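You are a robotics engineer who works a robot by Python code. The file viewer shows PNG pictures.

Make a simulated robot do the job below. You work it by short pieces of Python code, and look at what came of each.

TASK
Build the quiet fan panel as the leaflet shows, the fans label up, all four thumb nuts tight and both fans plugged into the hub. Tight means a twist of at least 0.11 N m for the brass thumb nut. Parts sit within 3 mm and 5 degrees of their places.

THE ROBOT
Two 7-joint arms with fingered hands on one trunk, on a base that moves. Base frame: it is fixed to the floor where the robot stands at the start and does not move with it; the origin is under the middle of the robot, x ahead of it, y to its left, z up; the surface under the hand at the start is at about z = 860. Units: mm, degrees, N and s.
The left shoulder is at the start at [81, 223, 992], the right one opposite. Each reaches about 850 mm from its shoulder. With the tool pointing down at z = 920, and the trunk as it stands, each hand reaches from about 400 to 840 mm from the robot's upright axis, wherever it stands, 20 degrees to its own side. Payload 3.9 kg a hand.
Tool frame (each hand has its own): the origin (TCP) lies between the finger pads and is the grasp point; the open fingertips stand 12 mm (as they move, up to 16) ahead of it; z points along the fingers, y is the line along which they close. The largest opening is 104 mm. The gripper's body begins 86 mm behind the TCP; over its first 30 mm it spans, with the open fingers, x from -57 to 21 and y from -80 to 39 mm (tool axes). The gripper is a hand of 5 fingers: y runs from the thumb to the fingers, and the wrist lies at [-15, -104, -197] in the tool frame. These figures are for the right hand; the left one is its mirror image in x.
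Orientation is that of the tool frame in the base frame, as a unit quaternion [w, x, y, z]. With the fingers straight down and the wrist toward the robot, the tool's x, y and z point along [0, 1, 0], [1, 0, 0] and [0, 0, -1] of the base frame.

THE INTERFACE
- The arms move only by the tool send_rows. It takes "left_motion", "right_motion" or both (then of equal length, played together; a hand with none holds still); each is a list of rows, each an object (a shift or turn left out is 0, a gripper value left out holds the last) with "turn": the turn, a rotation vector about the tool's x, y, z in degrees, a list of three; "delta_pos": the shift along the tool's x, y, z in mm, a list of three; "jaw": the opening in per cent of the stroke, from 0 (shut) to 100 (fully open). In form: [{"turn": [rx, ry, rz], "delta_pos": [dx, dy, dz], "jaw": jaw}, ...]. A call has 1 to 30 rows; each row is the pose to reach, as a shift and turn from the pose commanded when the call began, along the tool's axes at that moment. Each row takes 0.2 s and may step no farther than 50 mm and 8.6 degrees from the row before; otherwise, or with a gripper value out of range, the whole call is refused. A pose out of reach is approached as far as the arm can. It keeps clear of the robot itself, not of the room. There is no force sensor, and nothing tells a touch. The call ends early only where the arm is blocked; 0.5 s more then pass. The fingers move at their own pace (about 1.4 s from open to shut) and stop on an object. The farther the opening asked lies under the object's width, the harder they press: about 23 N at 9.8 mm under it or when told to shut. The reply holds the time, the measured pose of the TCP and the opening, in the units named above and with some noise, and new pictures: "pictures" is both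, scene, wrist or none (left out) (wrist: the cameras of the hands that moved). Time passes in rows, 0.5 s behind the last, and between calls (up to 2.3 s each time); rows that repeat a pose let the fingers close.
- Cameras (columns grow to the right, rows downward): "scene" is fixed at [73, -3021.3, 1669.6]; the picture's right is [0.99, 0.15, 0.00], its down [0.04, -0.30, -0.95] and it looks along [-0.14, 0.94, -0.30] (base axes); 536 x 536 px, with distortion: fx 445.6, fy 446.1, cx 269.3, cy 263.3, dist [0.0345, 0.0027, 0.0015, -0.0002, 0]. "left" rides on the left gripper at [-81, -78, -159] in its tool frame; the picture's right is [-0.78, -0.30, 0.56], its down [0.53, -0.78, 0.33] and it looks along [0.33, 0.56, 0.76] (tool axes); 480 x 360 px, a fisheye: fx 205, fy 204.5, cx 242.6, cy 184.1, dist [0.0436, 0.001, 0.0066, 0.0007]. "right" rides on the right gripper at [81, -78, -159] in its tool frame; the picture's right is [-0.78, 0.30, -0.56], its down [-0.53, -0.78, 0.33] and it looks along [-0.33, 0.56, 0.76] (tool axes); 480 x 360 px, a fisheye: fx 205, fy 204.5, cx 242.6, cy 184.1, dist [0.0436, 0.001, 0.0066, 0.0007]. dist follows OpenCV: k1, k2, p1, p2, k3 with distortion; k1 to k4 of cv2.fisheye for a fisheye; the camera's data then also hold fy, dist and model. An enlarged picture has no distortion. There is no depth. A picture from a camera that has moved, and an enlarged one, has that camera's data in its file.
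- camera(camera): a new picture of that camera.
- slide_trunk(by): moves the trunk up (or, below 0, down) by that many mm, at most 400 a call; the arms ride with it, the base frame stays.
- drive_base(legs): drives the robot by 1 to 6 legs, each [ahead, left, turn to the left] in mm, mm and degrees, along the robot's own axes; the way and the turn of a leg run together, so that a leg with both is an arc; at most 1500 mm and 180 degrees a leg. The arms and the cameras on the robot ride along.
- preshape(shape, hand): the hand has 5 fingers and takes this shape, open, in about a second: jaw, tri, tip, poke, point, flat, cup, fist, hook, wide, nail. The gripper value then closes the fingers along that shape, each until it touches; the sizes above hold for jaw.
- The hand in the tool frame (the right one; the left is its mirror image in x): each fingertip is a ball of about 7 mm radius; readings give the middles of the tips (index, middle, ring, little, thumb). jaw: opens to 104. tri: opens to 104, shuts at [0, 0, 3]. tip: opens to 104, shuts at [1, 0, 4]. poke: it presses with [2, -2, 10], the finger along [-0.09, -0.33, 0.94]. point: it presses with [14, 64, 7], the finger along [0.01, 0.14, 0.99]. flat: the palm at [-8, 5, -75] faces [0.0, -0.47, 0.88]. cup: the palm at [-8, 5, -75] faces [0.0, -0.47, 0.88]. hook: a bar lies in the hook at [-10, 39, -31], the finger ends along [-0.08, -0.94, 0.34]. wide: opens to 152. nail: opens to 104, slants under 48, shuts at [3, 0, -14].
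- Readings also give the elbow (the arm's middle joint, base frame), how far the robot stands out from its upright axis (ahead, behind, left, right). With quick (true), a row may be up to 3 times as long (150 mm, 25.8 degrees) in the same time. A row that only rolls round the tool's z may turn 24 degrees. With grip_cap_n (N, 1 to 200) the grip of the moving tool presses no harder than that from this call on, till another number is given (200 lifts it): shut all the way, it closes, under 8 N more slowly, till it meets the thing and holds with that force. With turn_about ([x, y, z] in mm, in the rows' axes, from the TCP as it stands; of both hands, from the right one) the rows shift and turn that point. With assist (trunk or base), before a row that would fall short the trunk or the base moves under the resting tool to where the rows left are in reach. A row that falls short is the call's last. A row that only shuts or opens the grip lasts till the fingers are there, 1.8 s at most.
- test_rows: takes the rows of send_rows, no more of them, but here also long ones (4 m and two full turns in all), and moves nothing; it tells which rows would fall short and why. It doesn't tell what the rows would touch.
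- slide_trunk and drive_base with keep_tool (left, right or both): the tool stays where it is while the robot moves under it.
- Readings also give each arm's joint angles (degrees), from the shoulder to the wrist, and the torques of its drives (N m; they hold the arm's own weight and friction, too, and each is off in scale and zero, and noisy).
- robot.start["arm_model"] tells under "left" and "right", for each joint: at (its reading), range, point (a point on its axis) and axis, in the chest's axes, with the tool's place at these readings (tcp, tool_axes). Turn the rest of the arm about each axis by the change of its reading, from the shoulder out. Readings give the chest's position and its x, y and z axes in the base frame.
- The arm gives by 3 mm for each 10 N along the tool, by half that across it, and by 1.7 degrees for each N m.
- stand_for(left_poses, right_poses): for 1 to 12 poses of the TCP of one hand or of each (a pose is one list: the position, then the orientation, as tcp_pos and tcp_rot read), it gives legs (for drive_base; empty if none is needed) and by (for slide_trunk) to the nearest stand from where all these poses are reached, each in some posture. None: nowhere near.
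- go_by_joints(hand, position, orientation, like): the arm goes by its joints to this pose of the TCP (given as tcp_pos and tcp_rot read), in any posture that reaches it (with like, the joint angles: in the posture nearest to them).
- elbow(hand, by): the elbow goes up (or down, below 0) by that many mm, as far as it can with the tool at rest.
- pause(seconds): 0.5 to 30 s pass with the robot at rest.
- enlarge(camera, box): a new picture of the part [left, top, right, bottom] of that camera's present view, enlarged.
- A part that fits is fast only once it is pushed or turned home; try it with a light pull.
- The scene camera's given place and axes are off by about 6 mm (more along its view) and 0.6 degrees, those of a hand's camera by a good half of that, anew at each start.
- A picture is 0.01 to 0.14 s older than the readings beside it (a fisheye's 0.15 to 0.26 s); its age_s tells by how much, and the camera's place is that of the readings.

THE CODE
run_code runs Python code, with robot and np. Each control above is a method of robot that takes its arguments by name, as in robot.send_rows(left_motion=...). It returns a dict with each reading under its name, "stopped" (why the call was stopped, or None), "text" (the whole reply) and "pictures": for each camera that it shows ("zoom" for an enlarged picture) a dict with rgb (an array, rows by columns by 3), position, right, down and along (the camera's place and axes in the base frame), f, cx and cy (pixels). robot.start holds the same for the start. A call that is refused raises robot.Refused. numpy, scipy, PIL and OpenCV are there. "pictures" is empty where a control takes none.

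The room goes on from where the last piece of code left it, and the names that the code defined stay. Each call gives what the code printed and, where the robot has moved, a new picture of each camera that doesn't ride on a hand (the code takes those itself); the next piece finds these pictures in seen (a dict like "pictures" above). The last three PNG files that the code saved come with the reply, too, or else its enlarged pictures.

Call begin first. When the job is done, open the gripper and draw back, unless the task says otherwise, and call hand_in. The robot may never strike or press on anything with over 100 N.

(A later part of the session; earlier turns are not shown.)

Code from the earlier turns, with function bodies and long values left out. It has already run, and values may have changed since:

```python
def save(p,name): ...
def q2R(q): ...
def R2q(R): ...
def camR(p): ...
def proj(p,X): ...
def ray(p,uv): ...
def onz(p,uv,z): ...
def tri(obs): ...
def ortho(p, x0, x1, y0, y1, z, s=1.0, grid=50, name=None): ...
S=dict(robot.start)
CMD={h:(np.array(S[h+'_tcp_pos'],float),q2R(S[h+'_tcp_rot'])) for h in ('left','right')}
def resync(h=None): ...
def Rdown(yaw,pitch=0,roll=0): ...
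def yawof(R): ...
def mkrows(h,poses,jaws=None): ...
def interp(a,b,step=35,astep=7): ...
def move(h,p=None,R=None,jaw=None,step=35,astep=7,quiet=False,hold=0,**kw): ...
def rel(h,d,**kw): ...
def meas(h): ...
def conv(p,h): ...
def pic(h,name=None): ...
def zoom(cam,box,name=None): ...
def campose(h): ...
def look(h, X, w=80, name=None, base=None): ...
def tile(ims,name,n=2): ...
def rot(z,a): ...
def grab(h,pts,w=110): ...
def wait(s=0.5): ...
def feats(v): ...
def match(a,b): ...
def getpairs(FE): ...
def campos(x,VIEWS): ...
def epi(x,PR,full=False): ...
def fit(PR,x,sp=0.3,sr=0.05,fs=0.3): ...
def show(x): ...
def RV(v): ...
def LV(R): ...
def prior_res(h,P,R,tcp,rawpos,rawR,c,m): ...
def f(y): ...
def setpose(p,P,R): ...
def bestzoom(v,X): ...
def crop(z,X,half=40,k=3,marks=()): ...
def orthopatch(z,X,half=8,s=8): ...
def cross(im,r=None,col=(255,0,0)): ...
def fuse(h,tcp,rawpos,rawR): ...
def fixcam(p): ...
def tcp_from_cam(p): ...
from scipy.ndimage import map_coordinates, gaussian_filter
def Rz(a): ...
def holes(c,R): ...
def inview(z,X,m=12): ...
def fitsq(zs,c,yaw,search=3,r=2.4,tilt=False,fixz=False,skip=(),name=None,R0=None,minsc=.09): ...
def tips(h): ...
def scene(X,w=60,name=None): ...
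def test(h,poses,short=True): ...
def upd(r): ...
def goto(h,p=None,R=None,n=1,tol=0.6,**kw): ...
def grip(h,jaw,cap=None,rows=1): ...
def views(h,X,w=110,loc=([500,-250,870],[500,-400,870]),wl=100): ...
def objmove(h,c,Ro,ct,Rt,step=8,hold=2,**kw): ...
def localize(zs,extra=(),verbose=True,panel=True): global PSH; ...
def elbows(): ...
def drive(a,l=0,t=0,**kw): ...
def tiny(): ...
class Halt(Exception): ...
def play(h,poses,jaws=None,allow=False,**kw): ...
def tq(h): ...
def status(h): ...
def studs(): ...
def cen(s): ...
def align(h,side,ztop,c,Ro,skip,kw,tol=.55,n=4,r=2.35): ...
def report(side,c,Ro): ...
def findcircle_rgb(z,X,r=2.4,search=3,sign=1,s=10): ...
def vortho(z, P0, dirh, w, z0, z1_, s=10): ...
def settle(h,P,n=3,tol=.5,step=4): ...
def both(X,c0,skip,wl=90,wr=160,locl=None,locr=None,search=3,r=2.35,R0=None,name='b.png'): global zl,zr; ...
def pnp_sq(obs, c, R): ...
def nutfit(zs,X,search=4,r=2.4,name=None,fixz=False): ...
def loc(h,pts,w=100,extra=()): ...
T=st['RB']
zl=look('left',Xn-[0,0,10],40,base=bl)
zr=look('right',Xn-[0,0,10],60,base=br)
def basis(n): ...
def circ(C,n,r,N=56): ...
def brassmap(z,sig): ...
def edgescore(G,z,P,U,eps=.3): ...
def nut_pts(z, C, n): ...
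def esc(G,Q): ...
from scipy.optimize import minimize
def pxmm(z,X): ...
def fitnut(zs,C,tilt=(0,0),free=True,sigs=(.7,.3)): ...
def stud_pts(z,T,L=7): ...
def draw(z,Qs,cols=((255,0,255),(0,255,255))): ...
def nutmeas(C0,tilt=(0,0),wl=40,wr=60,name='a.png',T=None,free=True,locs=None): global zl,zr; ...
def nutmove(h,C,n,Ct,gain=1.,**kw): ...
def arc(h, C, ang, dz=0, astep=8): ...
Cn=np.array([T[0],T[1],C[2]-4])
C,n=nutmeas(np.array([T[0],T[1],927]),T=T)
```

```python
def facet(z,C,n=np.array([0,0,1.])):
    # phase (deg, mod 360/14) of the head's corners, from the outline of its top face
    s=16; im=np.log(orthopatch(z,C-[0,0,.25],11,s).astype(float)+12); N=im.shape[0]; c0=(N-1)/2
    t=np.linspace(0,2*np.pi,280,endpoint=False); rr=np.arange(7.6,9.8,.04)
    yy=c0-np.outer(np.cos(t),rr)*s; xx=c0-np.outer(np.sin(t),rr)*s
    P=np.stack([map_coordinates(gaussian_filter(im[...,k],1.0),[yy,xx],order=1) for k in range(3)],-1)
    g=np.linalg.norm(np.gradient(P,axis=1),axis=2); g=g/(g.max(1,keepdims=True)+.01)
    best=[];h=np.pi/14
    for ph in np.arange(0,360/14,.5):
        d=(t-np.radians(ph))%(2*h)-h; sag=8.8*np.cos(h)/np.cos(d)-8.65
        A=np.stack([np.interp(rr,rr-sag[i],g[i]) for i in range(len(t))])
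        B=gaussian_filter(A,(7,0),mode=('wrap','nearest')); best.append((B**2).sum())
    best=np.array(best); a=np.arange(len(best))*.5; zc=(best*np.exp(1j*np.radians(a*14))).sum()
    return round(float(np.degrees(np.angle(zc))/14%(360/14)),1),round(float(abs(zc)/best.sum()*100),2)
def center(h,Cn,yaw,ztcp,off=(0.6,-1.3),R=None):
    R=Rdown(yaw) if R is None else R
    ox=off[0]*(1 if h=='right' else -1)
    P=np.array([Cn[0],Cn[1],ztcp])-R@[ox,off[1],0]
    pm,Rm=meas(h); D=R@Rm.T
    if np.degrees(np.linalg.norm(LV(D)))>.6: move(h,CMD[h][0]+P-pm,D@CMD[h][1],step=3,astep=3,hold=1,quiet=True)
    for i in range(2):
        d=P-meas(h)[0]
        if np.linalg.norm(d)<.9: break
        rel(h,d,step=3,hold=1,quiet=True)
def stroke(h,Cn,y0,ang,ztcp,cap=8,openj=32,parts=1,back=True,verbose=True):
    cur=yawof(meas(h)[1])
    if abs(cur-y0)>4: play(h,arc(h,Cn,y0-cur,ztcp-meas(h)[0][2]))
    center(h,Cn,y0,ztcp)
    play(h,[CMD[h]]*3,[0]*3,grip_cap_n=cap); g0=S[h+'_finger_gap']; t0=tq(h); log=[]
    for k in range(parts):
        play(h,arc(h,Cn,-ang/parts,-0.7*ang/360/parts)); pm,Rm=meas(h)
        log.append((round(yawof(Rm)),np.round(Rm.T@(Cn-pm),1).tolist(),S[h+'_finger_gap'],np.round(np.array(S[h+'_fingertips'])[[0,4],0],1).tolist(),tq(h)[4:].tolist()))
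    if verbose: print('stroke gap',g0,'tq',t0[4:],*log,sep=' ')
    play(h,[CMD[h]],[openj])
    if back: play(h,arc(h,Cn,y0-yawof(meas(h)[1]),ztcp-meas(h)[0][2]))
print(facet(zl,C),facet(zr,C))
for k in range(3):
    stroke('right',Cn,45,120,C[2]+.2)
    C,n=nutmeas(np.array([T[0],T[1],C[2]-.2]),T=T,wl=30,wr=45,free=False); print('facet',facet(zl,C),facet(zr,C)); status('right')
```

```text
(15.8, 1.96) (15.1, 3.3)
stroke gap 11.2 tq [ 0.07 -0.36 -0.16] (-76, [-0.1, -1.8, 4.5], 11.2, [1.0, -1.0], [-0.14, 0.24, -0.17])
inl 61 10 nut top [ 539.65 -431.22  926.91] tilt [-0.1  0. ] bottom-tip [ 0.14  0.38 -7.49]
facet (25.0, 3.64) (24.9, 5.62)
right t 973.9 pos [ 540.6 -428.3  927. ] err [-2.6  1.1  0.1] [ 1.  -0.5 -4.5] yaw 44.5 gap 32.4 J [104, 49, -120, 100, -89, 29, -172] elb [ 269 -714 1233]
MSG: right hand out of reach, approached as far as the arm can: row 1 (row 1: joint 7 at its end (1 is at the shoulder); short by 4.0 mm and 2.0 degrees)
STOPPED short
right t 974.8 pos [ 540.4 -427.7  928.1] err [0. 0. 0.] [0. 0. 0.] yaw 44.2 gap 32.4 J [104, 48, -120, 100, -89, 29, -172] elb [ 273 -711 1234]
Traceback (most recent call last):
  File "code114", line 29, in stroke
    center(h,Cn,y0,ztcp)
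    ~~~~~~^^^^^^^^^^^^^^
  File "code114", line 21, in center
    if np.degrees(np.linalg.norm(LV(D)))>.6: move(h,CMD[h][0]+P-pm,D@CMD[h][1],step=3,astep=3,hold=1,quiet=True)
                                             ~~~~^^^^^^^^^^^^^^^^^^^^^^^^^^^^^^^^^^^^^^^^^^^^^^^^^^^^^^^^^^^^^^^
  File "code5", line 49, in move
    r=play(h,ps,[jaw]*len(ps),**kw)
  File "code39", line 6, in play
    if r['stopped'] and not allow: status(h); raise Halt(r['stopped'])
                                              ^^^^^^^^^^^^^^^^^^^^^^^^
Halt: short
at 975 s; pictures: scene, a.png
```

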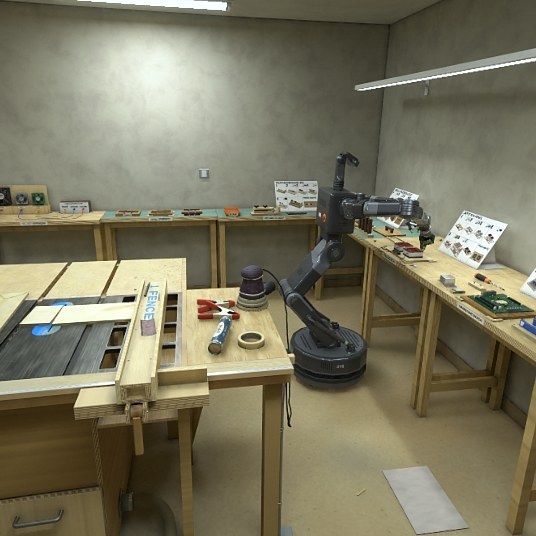

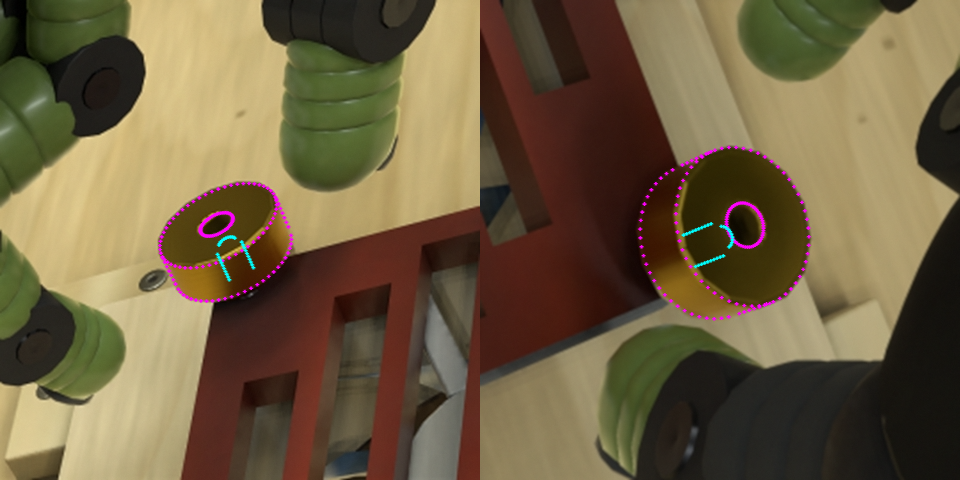

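```python
def setelbow(h,z):
    e=S[h+'_elbow'][2]
    if abs(e-z)>25:
        upd(robot.elbow(hand=h,by=float(z-e)))
resync('right'); play('right',arc('right',Cn,25-yawof(meas('right')[1]))); setelbow('right',1150); resync('right'); status('right')
PH=[24.95]
def turned(ph0,ph1,exp):
    p=360/14; d=(ph0-ph1); k=np.round((exp-d)/p); return round(d+k*p,1), round((d+p/2)%p-p/2,1)
def phase(C):
    a,b=facet(zl,C),facet(zr,C); zc=a[1]*np.exp(1j*np.radians(a[0]*14))+b[1]*np.exp(1j*np.radians(b[0]*14))
    return float(np.degrees(np.angle(zc))/14%(360/14)),a,b
for k in range(3):
    stroke('right',Cn,25,115,C[2]+.2); setelbow('right',1150); resync('right')
    C,n=nutmeas(np.array([T[0],T[1],C[2]-.2]),T=T,wl=30,wr=45,free=False); ph=phase(C); print('facet',ph[1:],'turned',turned(PH[-1],ph[0],115)); PH.append(ph[0]); status('right')
```

```text
right t 977.3 pos [ 543.  -429.2  928.5] err [0. 0. 0.] [0. 0. 0.] yaw 25.2 gap 32.4 J [81, 52, -89, 106, -120, 52, -141] elb [ 258 -724 1151]
stroke gap 10.3 tq [ 0.2  -0.48 -0.12] (-90, [5.0, -2.1, 3.5], 10.3, [1.4, 0.9], [-0.01, 0.07, -0.17])
inl 64 21 nut top [ 539.92 -431.55  926.68] tilt [-0.1  0.1] bottom-tip [ 0.41  0.04 -7.72]
facet ((18.3, 2.7), (17.7, 4.04)) turned (np.float64(109.9), 7.0)
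right t 992.2 pos [ 542.9 -436.3  925.6] err [0. 0. 0.] [0. 0. 0.] yaw 24.9 gap 34.3 J [81, 52, -88, 106, -119, 53, -143] elb [ 255 -728 1148]
stroke gap 12.5 tq [-0.12 -0.51 -0.15] (-91, [1.6, -0.9, 2.5], 11.1, [1.3, 1.4], [-0.09, 0.38, -0.11])
inl 69 22 nut top [ 539.59 -431.43  926.51] tilt [-0.1  0.1] bottom-tip [ 0.07  0.16 -7.89]
facet ((25.0, 3.74), (24.7, 5.66)) turned (np.float64(121.7), -6.9)
right t 1006.3 pos [ 541.  -434.5  925.2] err [0. 0. 0.] [0. 0. 0.] yaw 25.2 gap 32.9 J [84, 52, -91, 106, -119, 52, -142] elb [ 258 -726 1157]
stroke gap 11.9 tq [-0.1  -0.66 -0.14] (-90, [3.4, -3.5, 2.7], 13.0, [1.0, 1.2], [0.07, 0.69, -0.23])
inl 70 17 nut top [ 539.58 -431.31  926.44] tilt [-0.1  0. ] bottom-tip [ 0.07  0.29 -7.96]
facet ((24.4, 3.54), (24.2, 5.63)) turned (np.float64(103.4), 0.5)
right t 1021.4 pos [ 543.3 -432.6  927.7] err [0. 0. 0.] [0. 0. 0.] yaw 25.0 gap 33.2 J [82, 52, -88, 106, -119, 54, -142] elb [ 262 -727 1148]
at 1021 s; pictures: scene, a.png
```

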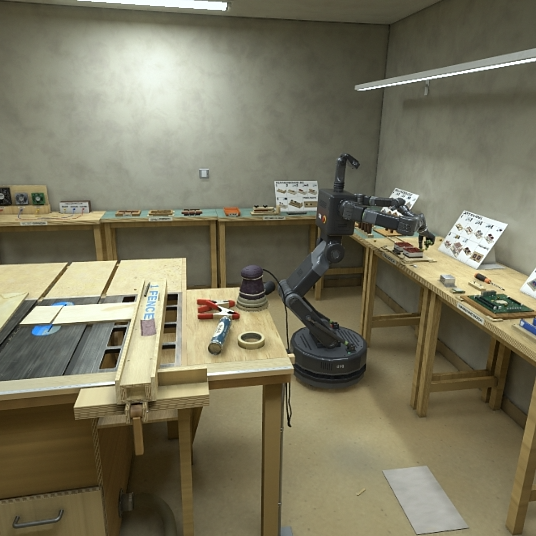

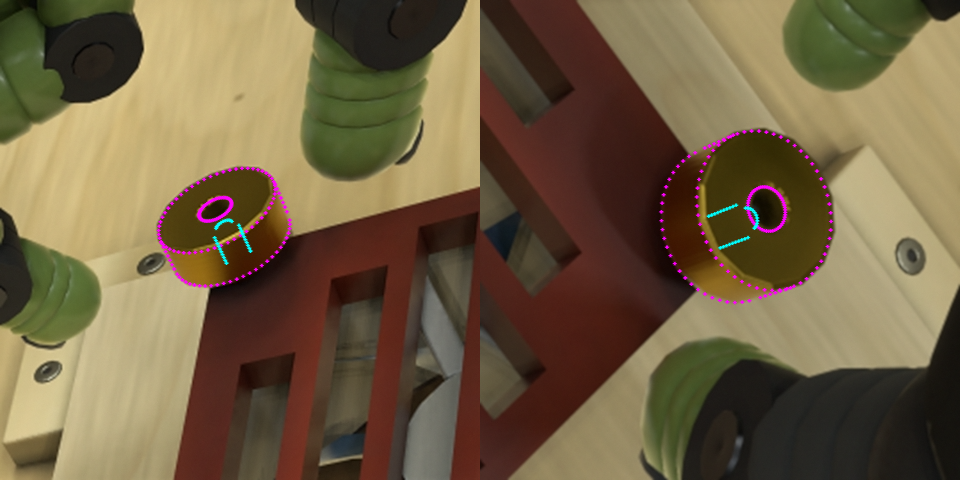

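```python
def stroke(h,Cn,y0,ang,ztcp,cap=8,openj=32,parts=3,back=True,verbose=True):
    cur=yawof(meas(h)[1])
    if abs(cur-y0)>4: play(h,arc(h,Cn,y0-cur,ztcp-meas(h)[0][2]))
    center(h,Cn,y0,ztcp)
    play(h,[CMD[h]]*3,[0]*3,grip_cap_n=cap); g0=S[h+'_finger_gap']; t0=tq(h); log=[]
    pm,Rm=meas(h); a0=Rm.T@(Cn-pm)
    for k in range(parts):
        pm,Rm=meas(h); e=Cn-(pm+Rm@a0); e[2]*=.5
        ps=arc(h,pm+Rm@a0,-ang/parts,-0.7*ang/360/parts,astep=6); N=len(ps)
        play(h,[(p+e*min(1,(i+1)/2),R) for i,(p,R) in enumerate(ps)]); pm,Rm=meas(h)
        log.append('[y%d e%s g%.1f fx%s t7 %.2f]'%(round(yawof(Rm)),np.round(Rm.T@(Cn-pm)-a0,1),S[h+'_finger_gap'],np.round(np.array(S[h+'_fingertips'])[[0,4],0],1),tq(h)[6]))
    if verbose: print('stroke gap',g0,'t7',t0[6],*log,sep=' ')
    play(h,[CMD[h]],[openj])
    if back: play(h,arc(h,Cn,y0-yawof(meas(h)[1]),ztcp-meas(h)[0][2]))
def cycle(h,y0=25,ang=90,cap=8,elb=1150,name='a.png',dz=.2):
    global C,n
    stroke(h,np.array([C[0],C[1],C[2]-4]) if np.linalg.norm((C-T)[:2])<1 else np.array([T[0],T[1],C[2]-4]),y0,ang,C[2]+dz,cap)
    if elb: setelbow(h,elb)
    resync(h)
    C,n=nutmeas(np.array([T[0],T[1],C[2]-.1]),T=T,wl=30 if h=='right' else 45,wr=45 if h=='right' else 30,free=False,name=name); ph=phase(C)
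    t=turned(PH[-1],ph[0],ang); print('   facet',ph[1:],'change mod 25.7: %.1f (full stroke would be %.1f)'%(t[1],(ang+180/14)%(360/14)-180/14),'J',[int(j) for j in S[h+'_joint angles']]); PH.append(ph[0]); return t[1]
for k in range(3): cycle('right')
```

```text
stroke gap 13.5 t7 -0.14 [y-5 e[ 0.9 -1.   0.8] g13.4 fx[ 0.9 -1.4] t7 -0.16] [y-35 e[-0.7 -0.   2.1] g13.7 fx[ 1.7 -0.2] t7 -0.05] [y-65 e[-0.6  1.6  0. ] g13.2 fx[ 1.7 -0.4] t7 -0.15]
inl 66 9 nut top [ 540.3  -431.68  926.3 ] tilt [ 0.1 -0.2] bottom-tip [ 0.74 -0.03 -8.1 ]
   facet ((20.6, 2.42), (19.8, 2.79)) change mod 25.7: 4.1 (full stroke would be -12.9) J [83, 52, -89, 107, -119, 54, -141]
stroke gap 11.9 t7 -0.12 [y-5 e[-0.2  0.3 -0.2] g12.3 fx[ 1.3 -1. ] t7 -0.12] [y-35 e[-0.3  0.1 -0.4] g11.9 fx[ 1.3 -0.3] t7 -0.13] [y-65 e[-0.3 -0.4 -0.1] g11.9 fx[1.3 0.3] t7 -0.12]
inl 62 27 nut top [ 540.35 -431.02  925.91] tilt [-0.1  0. ] bottom-tip [ 0.84  0.58 -8.49]
   facet ((21.5, 2.87), (20.9, 4.87)) change mod 25.7: -1.0 (full stroke would be -12.9) J [82, 52, -89, 106, -119, 53, -142]
stroke gap 13.1 t7 -0.08 [y-5 e[0.  1.1 0.8] g13.1 fx[1.2 0.3] t7 -0.06] [y-35 e[-0.5  0.8 -1. ] g13.6 fx[1.2 0.3] t7 -0.06] [y-64 e[0.1 0.3 1.3] g13.7 fx[1.2 1. ] t7 -0.11]
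inl 67 24 nut top [ 541.1  -431.22  925.78] tilt [-0.1  0. ] bottom-tip [ 1.6   0.38 -8.62]
   facet ((8.2, 2.13), (8.2, 3.92)) change mod 25.7: -12.8 (full stroke would be -12.9) J [83, 52, -89, 107, -119, 54, -141]
at 1064 s; pictures: scene, a.png
```

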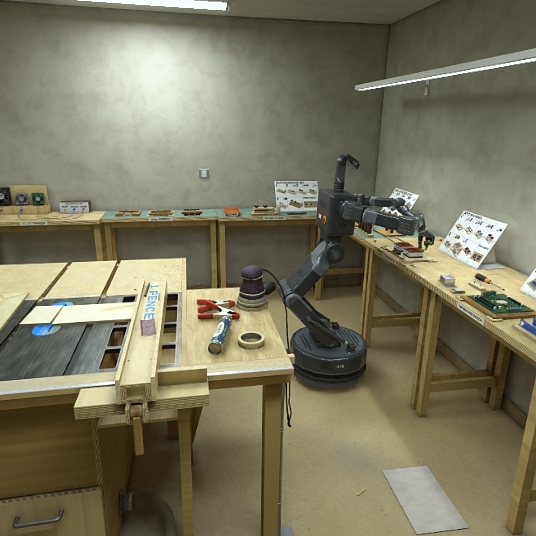

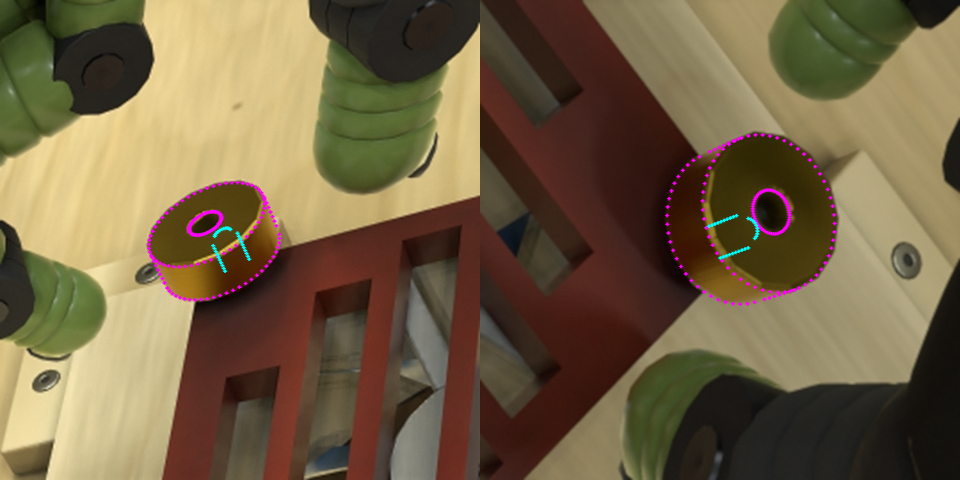

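```python
for k in range(3):
    T=np.array([C[0],C[1],922.4]); cycle('right')
```

```text
stroke gap 13.1 t7 -0.16 [y-5 e[0.4 0.  0.2] g11.6 fx[1.4 0.7] t7 -0.13] [y-35 e[ 0.5 -0.6  0. ] g13.0 fx[1.4 1.3] t7 -0.11] [y-65 e[-0.8 -0.4 -0.3] g11.9 fx[ 1.4 -0.9] t7 -0.11]
inl 72 20 nut top [ 540.81 -431.08  925.77] tilt [-0.1 -0. ] bottom-tip [-0.28  0.14 -8.63]
   facet ((1.6, 3.26), (1.9, 5.25)) change mod 25.7: 6.4 (full stroke would be -12.9) J [86, 52, -94, 107, -118, 52, -139]
stroke gap 11.0 t7 -0.09 [y-5 e[-0.2  0.9 -0.2] g11.2 fx[ 1.  -0.6] t7 -0.11] [y-35 e[0.3 0.4 0.2] g12.6 fx[1.  0.1] t7 -0.16] [y-65 e[-0.5  1.2  0.6] g12.5 fx[ 1.6 -0.5] t7 -0.12]
inl 50 11 nut top [ 541.44 -431.79  926.02] tilt [ 0.1 -0.2] bottom-tip [ 0.61 -0.68 -8.38]
   facet ((2.4, 3.06), (1.8, 3.68)) change mod 25.7: -0.3 (full stroke would be -12.9) J [85, 52, -91, 106, -117, 52, -142]
stroke gap 15.3 t7 -0.1 [y-5 e[-1.8 -0.4  1.1] g13.3 fx[ 0.2 -1. ] t7 -0.09] [y-35 e[-0.7 -0.2 -0. ] g13.6 fx[ 1.6 -1. ] t7 -0.14] [y-65 e[ 0.8 -0.2  0.4] g12.8 fx[1.5 0.1] t7 -0.16]
inl 68 21 nut top [ 540.52 -431.11  925.57] tilt [-0.1  0. ] bottom-tip [-0.91  0.67 -8.83]
   facet ((6.8, 2.71), (7.1, 4.32)) change mod 25.7: -4.9 (full stroke would be -12.9) J [82, 52, -89, 106, -118, 54, -142]
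at 1106 s; pictures: scene, a.png
```

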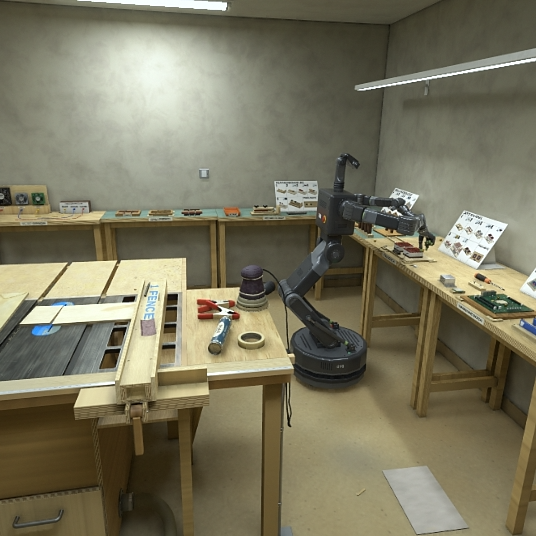

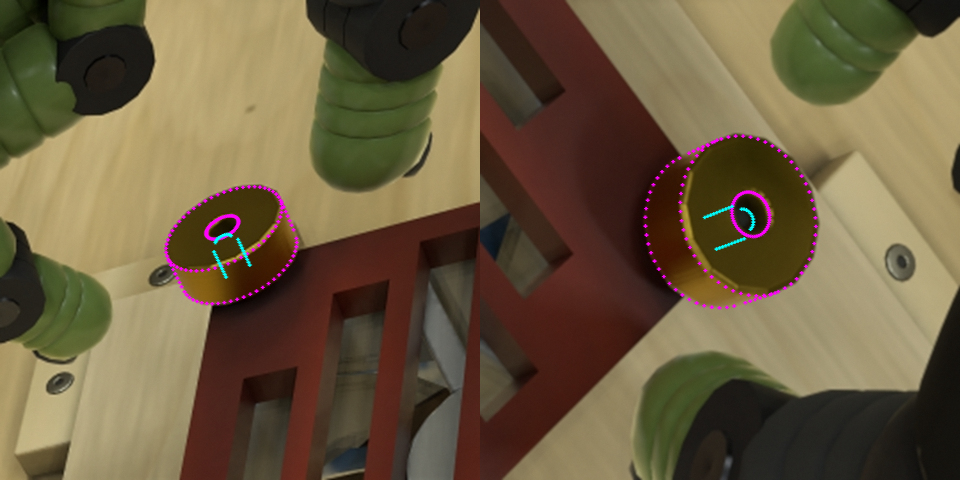

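```python
def fit1(z,C):
    # one picture: shift across the line of sight only, upright nut
    R=camR(z); w=np.zeros(2); n=np.array([0,0,1.]); v=C-z['position']; v/=np.linalg.norm(v)
    a=np.cross(v,n); a/=np.linalg.norm(a); b=np.cross(v,a)
    for sg in (1.0,.5,.25):
        G=brassmap(z,sg*pxmm(z,C)); f=lambda w:-esc(G,nut_pts(z,C+a*w[0]+b*w[1],n))
        w=minimize(f,w,method='Nelder-Mead',options=dict(initial_simplex=np.vstack([w,w+np.eye(2)*sg]),xatol=.02,fatol=1e-5)).x
    return C+a*w[0]+b*w[1]
def qphase(h,C):
    z=look(h,C-[0,0,4],36); Cq=fit1(z,C); return facet(z,Cq),z,Cq
def track(h,y0,nstep,cap,step=8,dz=.2,release=True):
    Cn=np.array([C[0],C[1],C[2]-4]); cur=yawof(meas(h)[1])
    if abs(cur-y0)>4: play(h,arc(h,Cn,y0-cur,C[2]+dz-meas(h)[0][2]))
    center(h,Cn,y0,C[2]+dz)
    p0=qphase(h,C)[0]; play(h,[CMD[h]]*3,[0]*3,grip_cap_n=cap)
    pm,Rm=meas(h); a0=Rm.T@(Cn-pm); tot=0; ph=p0[0]; ims=[]
    for k in range(nstep+1):
        if k:
            pm,Rm=meas(h); e=(Cn-(pm+Rm@a0))*.5; ps=arc(h,pm+Rm@a0,-step,0,astep=4.1); play(h,[(p+e,R) for p,R in ps])
        q,z,Cq=qphase(h,C); d=(ph-q[0]+8)%(360/14)-8; tot+=d; ph=q[0]
        print('yaw %.1f nut turned %.1f (q %.1f) gap %.1f tips %s tq %s'%(yawof(meas(h)[1]),tot,q[1],S[h+'_finger_gap'],np.array(S[h+'_fingertips'])[[0,4]].tolist(),tq(h)[3:]))
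        if k in(0,nstep): ims.append(z)
    if release:
        play(h,[CMD[h]],[32]); q,z,Cq=qphase(h,C); tot+=(ph-q[0]+12.85)%(360/14)-12.85; print('released: turned %.1f'%tot,tq(h)[3:]); ims.append(z); PH.append(q[0])
    tile(ims,'a.png',3); return tot
track('right',25,8,8)
```

```text
yaw 24.8 nut turned 0.3 (q 3.2) gap 14.0 tips [[1.9, 11.7, 3.6], [0.2, -15.7, 3.1]] tq [ 2.09  0.03 -0.61 -0.1 ]
yaw 17.0 nut turned 0.8 (q 2.9) gap 14.1 tips [[1.3, 11.6, 4.4], [-1.1, -16.2, 3.4]] tq [ 2.19 -0.1  -0.49 -0.09]
yaw 8.8 nut turned 3.4 (q 3.5) gap 15.2 tips [[1.3, 11.6, 4.4], [-0.4, -16.9, 2.9]] tq [ 1.22 -0.45 -0.4  -0.15]
yaw 1.1 nut turned 5.6 (q 4.5) gap 14.6 tips [[1.3, 11.6, 4.4], [-0.4, -16.9, 2.9]] tq [ 1.4  -0.51 -0.46 -0.11]
yaw -7.3 nut turned 10.3 (q 4.2) gap 15.2 tips [[1.3, 11.6, 4.4], [0.1, -16.5, 3.0]] tq [ 2.1  -0.55 -0.64 -0.06]
yaw -15.2 nut turned 20.0 (q 1.9) gap 13.0 tips [[1.3, 11.6, 4.4], [1.1, -15.4, 2.7]] tq [ 1.63 -0.38 -0.19 -0.11]
yaw -23.0 nut turned 26.7 (q 2.8) gap 13.8 tips [[1.3, 11.6, 4.4], [-0.4, -15.6, 3.6]] tq [ 1.98 -0.13 -0.09 -0.15]
yaw -31.1 nut turned 35.3 (q 4.3) gap 11.6 tips [[0.1, 14.5, 5.3], [-0.4, -15.6, 3.6]] tq [ 1.94 -0.1   0.15 -0.14]
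yaw -38.8 nut turned 41.2 (q 2.5) gap 14.8 tips [[1.9, 13.5, 3.8], [1.2, -15.7, 3.5]] tq [ 1.84 -0.18  0.23 -0.16]
released: turned 42.1 [ 1.81 -0.45  0.09 -0.12]
at 1120 s; pictures: scene, a.png
```

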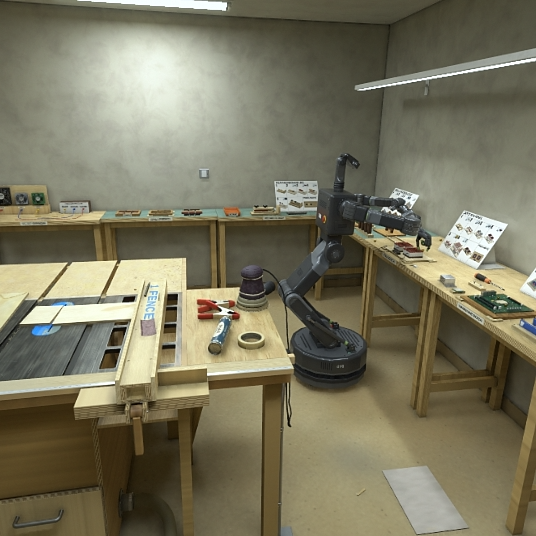

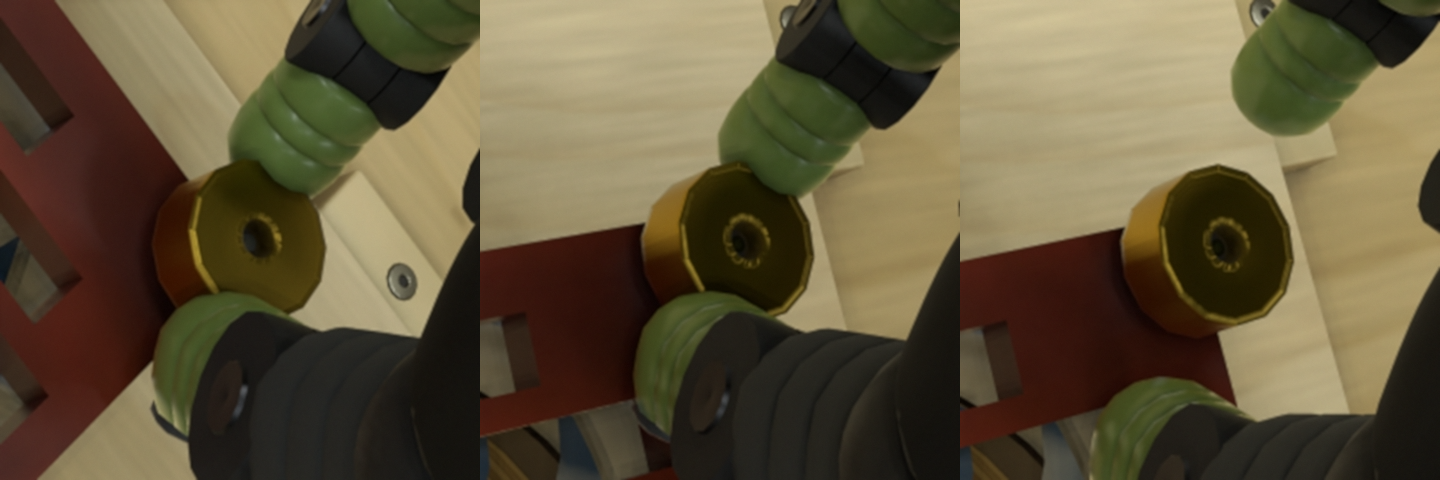

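```python
def track(h,y0,nstep,cap,step=8,dz=.2,release=True,verbose=True):
    Cn=np.array([C[0],C[1],C[2]-4]); cur=yawof(meas(h)[1])
    if abs(cur-y0)>4: play(h,arc(h,Cn,y0-cur,C[2]+dz-meas(h)[0][2]))
    center(h,Cn,y0,C[2]+dz)
    p0=qphase(h,C)[0]; play(h,[CMD[h]]*10,[0]*10,grip_cap_n=cap)
    pm,Rm=meas(h); a0=Rm.T@(Cn-pm); tot=0; ph=p0[0]; ims=[]; log=[]
    for k in range(nstep+1):
        if k:
            pm,Rm=meas(h); e=(Cn-(pm+Rm@a0))*.5; ps=arc(h,pm+Rm@a0,-step,0,astep=4.1); play(h,[(p+e,R) for p,R in ps])
        q,z,Cq=qphase(h,C); d=(ph-q[0]+8)%(360/14)-8; tot+=d; ph=q[0]
        if verbose: print('yaw %.1f nut turned %.1f (q %.1f) gap %.1f tips %s tq %s'%(yawof(meas(h)[1]),tot,q[1],S[h+'_finger_gap'],np.array(S[h+'_fingertips'])[[0,4]].tolist(),tq(h)[3:]))
        log.append((round(yawof(meas(h)[1])),round(tot,1),float(tq(h)[6])))
        if k in(0,nstep): ims.append(z)
    if not verbose: print(log)
    if release:
        play(h,[CMD[h]],[32]); q,z,Cq=qphase(h,C); tot+=(ph-q[0]+12.85)%(360/14)-12.85; print('released: turned %.1f'%tot,tq(h)[3:]); ims.append(z); PH.append(q[0])
    tile(ims,'a.png',3); return tot
track('right',25,10,15)
```

```text
yaw 24.6 nut turned 0.0 (q 1.2) gap 12.6 tips [[1.1, 9.9, 3.5], [4.2, -15.0, 1.9]] tq [ 1.03 -0.55 -0.01 -0.21]
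yaw 17.0 nut turned 2.9 (q 1.3) gap 11.9 tips [[1.1, 9.9, 3.5], [1.7, -14.9, 1.7]] tq [ 1.05 -0.69  0.18 -0.24]
yaw 9.1 nut turned 4.8 (q 1.3) gap 11.9 tips [[0.7, 9.0, 4.1], [-0.6, -14.8, 1.7]] tq [ 1.02 -0.88  0.15 -0.2 ]
yaw 1.1 nut turned 12.6 (q 2.8) gap 11.9 tips [[0.7, 9.0, 4.1], [-0.6, -14.8, 1.7]] tq [ 1.1  -0.68  0.53 -0.26]
yaw -7.1 nut turned 17.3 (q 3.3) gap 11.9 tips [[1.7, 10.2, 4.4], [-0.6, -14.8, 1.7]] tq [ 1.07 -0.71  0.85 -0.27]
yaw -14.9 nut turned 21.2 (q 0.5) gap 11.9 tips [[2.9, 9.5, 4.0], [1.0, -15.0, 1.5]] tq [ 0.49 -0.83  0.71 -0.22]
yaw -22.8 nut turned 36.4 (q 2.0) gap 11.7 tips [[2.9, 9.5, 4.0], [1.0, -15.0, 1.5]] tq [ 1.03 -0.54  0.73 -0.2 ]
yaw -31.1 nut turned 44.8 (q 3.5) gap 11.7 tips [[3.5, 9.4, 3.8], [1.7, -14.1, 2.1]] tq [ 1.21 -0.42  0.81 -0.21]
yaw -38.9 nut turned 45.9 (q 1.4) gap 11.7 tips [[3.5, 9.4, 3.8], [1.6, -14.5, 2.0]] tq [ 1.63 -0.15  0.69 -0.22]
yaw -47.1 nut turned 44.1 (q 0.6) gap 10.8 tips [[9.0, -2.4, -1.1], [2.7, -10.0, 1.1]] tq [ 0.44 -1.09  1.16 -0.14]
yaw -55.0 nut turned 41.4 (q 2.2) gap 4.8 tips [[2.9, -4.8, -1.3], [-2.4, -9.5, 0.3]] tq [ 1.01  0.29  3.29 -0.51]
released: turned 32.8 [ 1.62 -0.41  0.25 -0.13]
at 1135 s; pictures: scene, a.png
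```

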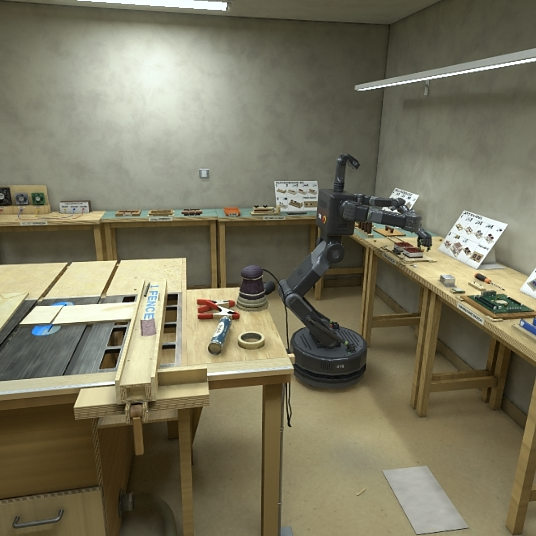

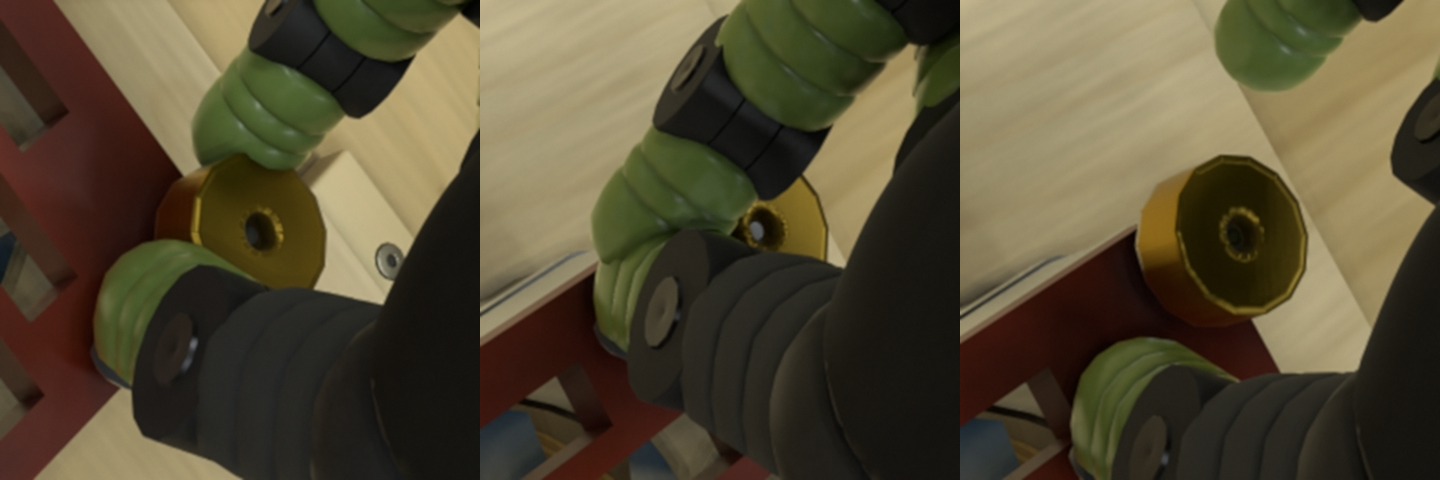

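```python
resync('right'); rel('right',[0,0,45],step=10)
goto('right',[C[0],C[1],975],Rdown(10),n=0); setelbow('right',1150); resync('right')
upd(robot.preshape(shape='tri',hand='right')); resync('right'); grip('right',34); print(S['right_fingertips'])
goto('right',[C[0]-1,C[1],940],Rdown(10),n=0,step=8)
def nutintool(h,C,w=36):
    z=look(h,C-[0,0,4],w); Cq=fit1(z,C); X=onz(z,proj(z,Cq),C[2]); pt,Rt=tcp_from_cam(z)
    return Rt.T@(X-pt),X,pt,z
def center2(h,C,off=(0.,1.0),dz=.2,tol=.6,n=3):
    for i in range(n):
        a,X,pt,z=nutintool(h,C); Rm=meas(h)[1]
        d=Rm@np.array([a[0]-off[0],a[1]-off[1],0]); d[2]=C[2]+dz-pt[2]
        if np.linalg.norm(d[:2])<tol and abs(d[2])<1: break
        rel(h,d,step=3,hold=2,quiet=True)
    else: a,X,pt,z=nutintool(h,C)
    print('nut in tool',np.round(a,1),'at',np.round(X,1)); return X,z
C[2]=925.6
X,z=center2('right',C)
C,n=nutmeas(X,T=T,wl=40,wr=60,free=False); print(phase(C))
```

```text
right t 1136.7 pos [ 542.6 -434.3  969.3] err [ 0.7 -2.1 -0.8] [0. 0. 0.] yaw -55.4 gap 35.3 J [95, 30, -96, 99, -119, 105, -59] elb [ 336 -626 1195]
right t 1139.1 pos [ 540.6 -431.   974.7] err [ 0.1  0.1 -0.3] [0.3 0.1 0.2] yaw 10.2 gap 35.3 J [97, 50, -98, 110, -119, 62, -120] elb [ 273 -716 1200]
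right t 1142.9 pos [ 540.5 -431.1  974.8] err [-0.1 -0.1  0. ] [0. 0. 0.] yaw 10.0 gap 34.8 J [83, 50, -81, 110, -123, 70, -125] elb [ 273 -716 1153]
[[9.3, 24.0, 4.3], [-8.9, 23.8, 3.8], [-25.3, -6.3, -54.8], [-35.6, -7.8, -60.3], [0.2, -25.5, 2.5]]
right t 1144.4 pos [ 538.8 -429.5  941.4] err [-0.7  1.6  1.4] [ 0.2 -0.  -0. ] yaw 10.0 gap 35.0 J [79, 50, -82, 110, -127, 67, -124] elb [ 269 -715 1140]
nut in tool [0.2 1.  0.5] at [ 539.6 -432.3  925.6]
inl 59 17 nut top [ 539.34 -432.24  925.26] tilt [-0.1  0. ] bottom-tip [-2.08 -0.45 -9.14]
(8.979146953249243, (8.6, 1.72), (9.2, 2.95))
at 1146 s; pictures: scene, a.png
```

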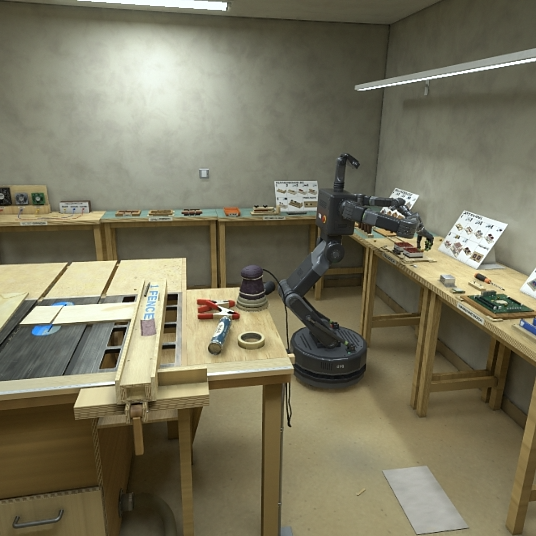

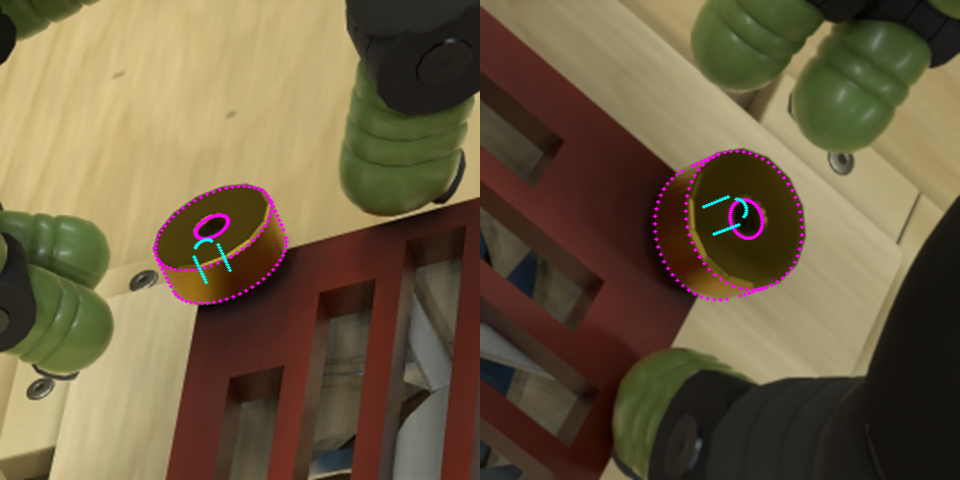

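```python
def other(h): return 'left' if h=='right' else 'right'
def phase2(h,C):
    a,za,_=qphase(h,C); z=look(other(h),C-[0,0,4],26); b=facet(z,fit1(z,C))
    zc=a[1]*np.exp(1j*np.radians(a[0]*14))+b[1]*np.exp(1j*np.radians(b[0]*14))
    return float(np.degrees(np.angle(zc))/14%(360/14)),a,b,za,z
def tqavg(h,n=3):
    L=[tq(h)]
    for i in range(n-1): wait(0.5); L.append(tq(h))
    return np.mean(L,0)
def track(h,nstep,cap,step=8,release=True,openj=34,verbose=True,avg=1):
    ph=phase2(h,C)[0]; t0=tqavg(h,avg); play(h,[CMD[h]]*8,[0]*8,grip_cap_n=cap)
    a,X,pt,z=nutintool(h,C); tot=0; ims=[]; y0=yawof(meas(h)[1]); print('gripped: nut in tool',np.round(a,1),'free tq',np.round(t0[3:],2))
    for k in range(nstep+1):
        if k:
            pm,Rm=meas(h); play(h,arc(h,pm+Rm@a,-step,0,astep=4.1))
        q=phase2(h,C); tot+=(ph-q[0]+8)%(360/14)-8; ph=q[0]; f=np.array(S[h+'_fingertips'])[[0,1,4]]
        if verbose: print('hand %.1f nut %.1f'%(y0-yawof(meas(h)[1]),tot),q[1],q[2],'gap',S[h+'_finger_gap'],f[:,:2].tolist(),np.round(tqavg(h,avg)[3:],2))
        if k in(0,nstep): ims+= [q[3],q[4]]
        if abs(f[2,0])>6: print('thumb sliding off'); break
    if release:
        play(h,[CMD[h]],[openj]); q=phase2(h,C); tot+=(ph-q[0]+12.85)%(360/14)-12.85; print('released: nut turned %.1f'%tot,q[1],q[2],np.round(tqavg(h,avg)[3:],2)); ims+=[q[3],q[4]]
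    tile(ims,'a.png',2 if len(ims)<5 else 3); return tot
T=np.array([C[0],C[1],922.4])
track('right',7,15)
```

```text
gripped: nut in tool [-0.4  0.8  1.1] free tq [ 2.07 -0.36 -0.37 -0.11]
hand 0.0 nut 3.1 (7.1, 1.47) (2.1, 0.41) gap 7.3 [[9.6, 9.7], [-9.4, 9.7], [0.1, -13.4]] [ 1.81 -0.23 -0.11 -0.19]
hand 7.6 nut 5.8 (4.2, 1.71) (1.2, 0.64) gap 6.8 [[9.1, 9.0], [-9.4, 9.7], [-1.1, -12.6]] [ 1.45 -0.32 -0.04 -0.18]
hand 15.9 nut 9.3 (25.7, 2.16) (25.4, 1.61) gap 7.1 [[10.2, 8.8], [-9.0, 11.3], [-1.1, -12.6]] [ 1.71 -0.53 -0.09 -0.17]
hand 23.7 nut 11.6 (21.7, 1.1) (24.5, 1.39) gap 7.1 [[10.2, 8.8], [-8.4, 9.4], [-0.1, -13.1]] [ 1.39 -0.49  0.29 -0.14]
hand 31.8 nut 7.9 (5.1, 0.98) (24.9, 1.61) gap 6.7 [[10.0, 8.9], [-8.4, 9.4], [1.0, -13.5]] [ 1.79 -0.54  0.1  -0.15]
hand 39.8 nut 9.6 (1.2, 1.42) (23.8, 1.54) gap 6.7 [[11.5, 9.4], [-8.4, 9.4], [1.0, -13.5]] [ 2.31 -0.39  0.16 -0.18]
hand 47.9 nut 11.8 (23.8, 1.53) (22.6, 1.99) gap 6.8 [[10.9, 8.9], [-8.4, 9.4], [1.0, -13.5]] [ 2.16 -0.3  -0.15 -0.17]
hand 56.0 nut 8.9 (16.3, 0.15) (0.8, 0.89) gap 6.8 [[10.9, 8.9], [-8.4, 9.4], [1.0, -13.5]] [ 1.48 -0.33  0.1  -0.15]
released: nut turned 0.5 (9.4, 3.32) (6.9, 1.4) [ 1.75 -0.43  0.13 -0.16]
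at 1157 s; pictures: scene, a.png
```

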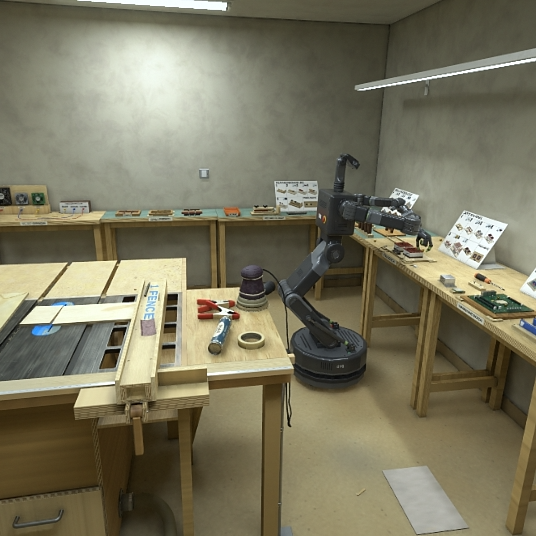

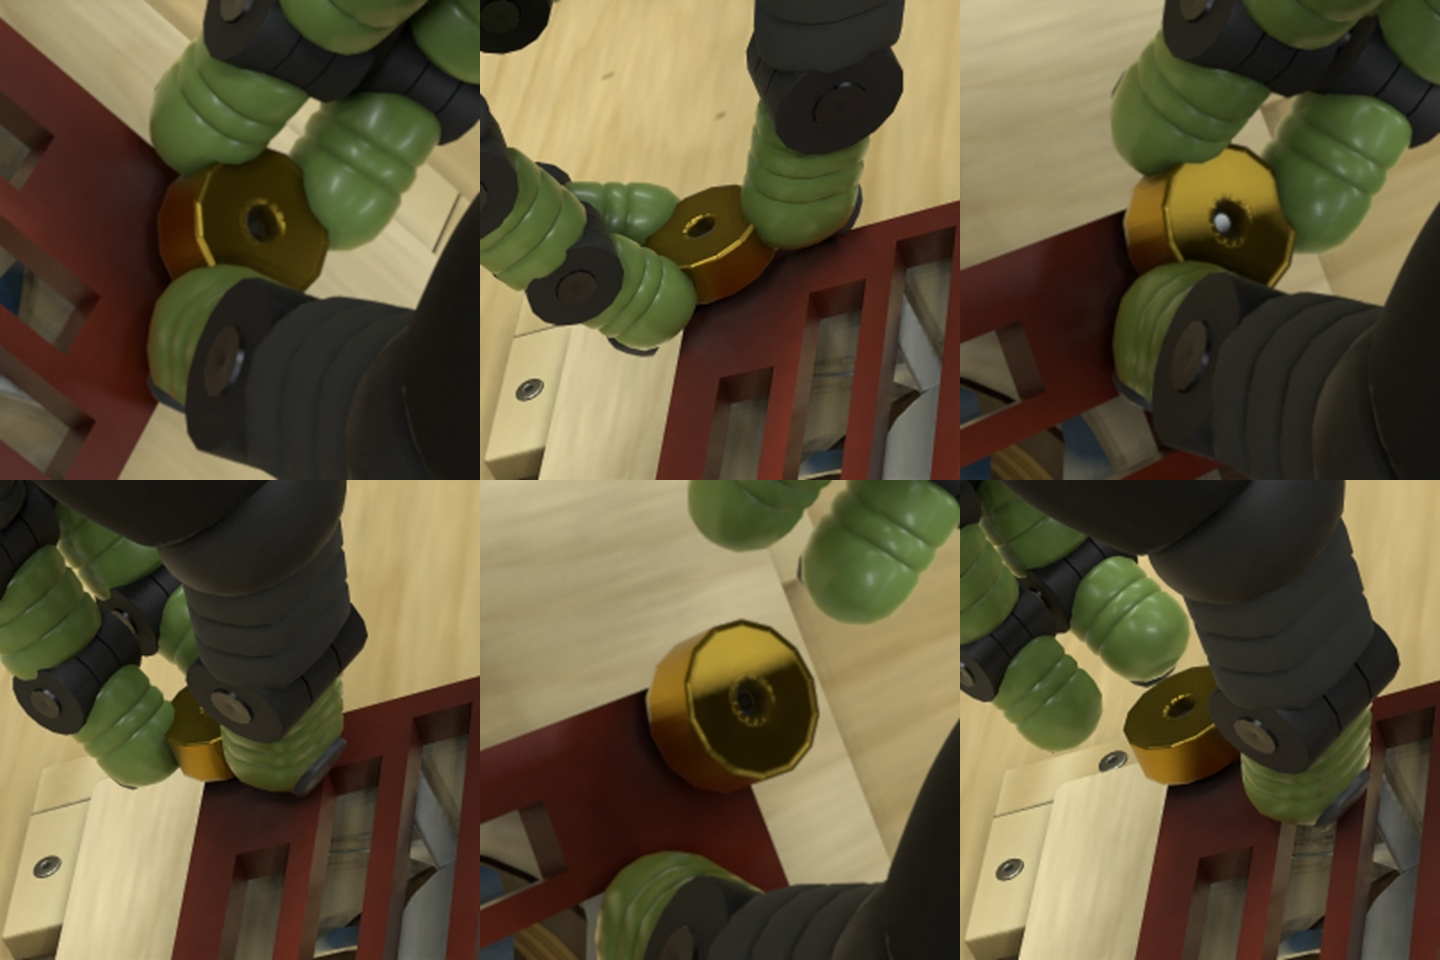

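```python
AM=robot.start['arm_model']
def fk(h,q):
    m=AM[h]; R=np.eye(3); t=np.zeros(3); ax=[];pt=[]
    for a,p,q0,qq in zip(m['axis'],m['point'],m['at'],q):
        a=np.array(a); p=np.array(p); ax.append(R@a); pt.append(R@p+t)
        Rj=RV(a/np.linalg.norm(a)*np.radians(qq-q0)); t=R@(p-Rj@p)+t; R=R@Rj
    return np.array(ax),np.array(pt),R@np.array(m['tcp'])+t,R@np.array(m['tool_axes']).T
def jac(h,q):
    ax,pt,p,R=fk(h,q); return np.c_[np.cross(ax,p-pt)@R/1000,ax@R]   # tool axes
def logstroke(h,a,ang,nstep,reads=1):
    L=[]
    for k in range(nstep):
        pm,Rm=meas(h); play(h,arc(h,pm+Rm@a,-ang/nstep,0,astep=5)); L.append((np.array(S[h+'_joint angles']),tq(h),np.array(S[h+'_fingertips'])[[0,1,4]]))
    return L
def wrench(h,L,L0):
    W=[]
    for (q,t,f),(q0,t0,f0) in zip(L,L0):
        J=jac(h,q); sg=np.array([.9,.9,.4,.35,.12,.12,.03]); pri=np.array([30,30,30,.05,.05,2.])
        A=np.vstack([J/sg[:,None],np.diag(1/pri)]); W.append(np.linalg.lstsq(A,np.r_[(t-t0)/sg,np.zeros(6)],rcond=None)[0])
    return np.array(W)
def firm(h,y0,cap,ang=48,nstep=6,dz=-0.8,ref=True,elb=1150):
    global C
    pm=meas(h)[0]; play(h,arc(h,C-[0,0,4],y0-yawof(meas(h)[1]),C[2]+.5-pm[2])); setelbow(h,elb); resync(h)
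    X,z=center2(h,C,dz=dz,off=(0,.5)); a=nutintool(h,C)[0]
    if ref:
        L0=logstroke(h,a,ang,nstep); pm,Rm=meas(h); play(h,arc(h,pm+Rm@a,ang)); X,z=center2(h,C,dz=dz,off=(0,.5))
    p0=phase2(h,C); play(h,[CMD[h]]*8,[0]*8,grip_cap_n=cap); a,X,pt,zg=nutintool(h,C); print('gripped',np.round(a,1),S[h+'_finger_gap'])
    L=logstroke(h,a,ang,nstep); zg2=look(h,C-[0,0,4],36); print('thumb x',[float(l[2][2,0]) for l in L],'t7',[float(l[1][6]) for l in L])
    play(h,[CMD[h]],[34]); pm,Rm=meas(h); play(h,arc(h,C-[0,0,4],y0-yawof(Rm),1.0)); p1=phase2(h,C)
    adv=(p0[0]-p1[0]+6)%(360/14)-6; print('nut advanced %.1f (mod 25.7)'%adv,p0[1:3],p1[1:3])
    if ref: W=wrench(h,L,L0); print('F',np.round(W[:,:3],1).tolist()); print('Mz',np.round(W[:,5],2),'mean %.3f'%W[1:,5].mean())
    tile([zg,zg2,p1[3],p1[4]],'a.png',4); return adv
firm('right',10,200)
```

```text
nut in tool [ 0.4  0.6 -0.5] at [ 540.4 -433.6  925.3]
nut in tool [ 0.5 -0.  -1.1] at [ 540.2 -433.8  925.3]
gripped [ 1.8 -0.3 -1.5] 9.1
thumb x [0.5, -1.0, -0.1, 0.8, 0.8, 0.1] t7 [-0.07, -0.07, -0.07, -0.07, -0.12, -0.12]
nut advanced 18.2 (mod 25.7) ((9.7, 4.31), (9.5, 1.62)) ((16.8, 3.76), (17.9, 2.0))
F [[1.5, -1.2, 1.3], [2.6, -2.4, 1.8], [2.5, -2.8, 1.7], [1.4, -1.2, 1.4], [-0.2, 0.2, 0.6], [0.0, 2.0, 0.7]]
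Mz [ 0.04  0.08  0.03  0.08  0.   -0.04] mean 0.030
at 1181 s; pictures: scene, a.png
```

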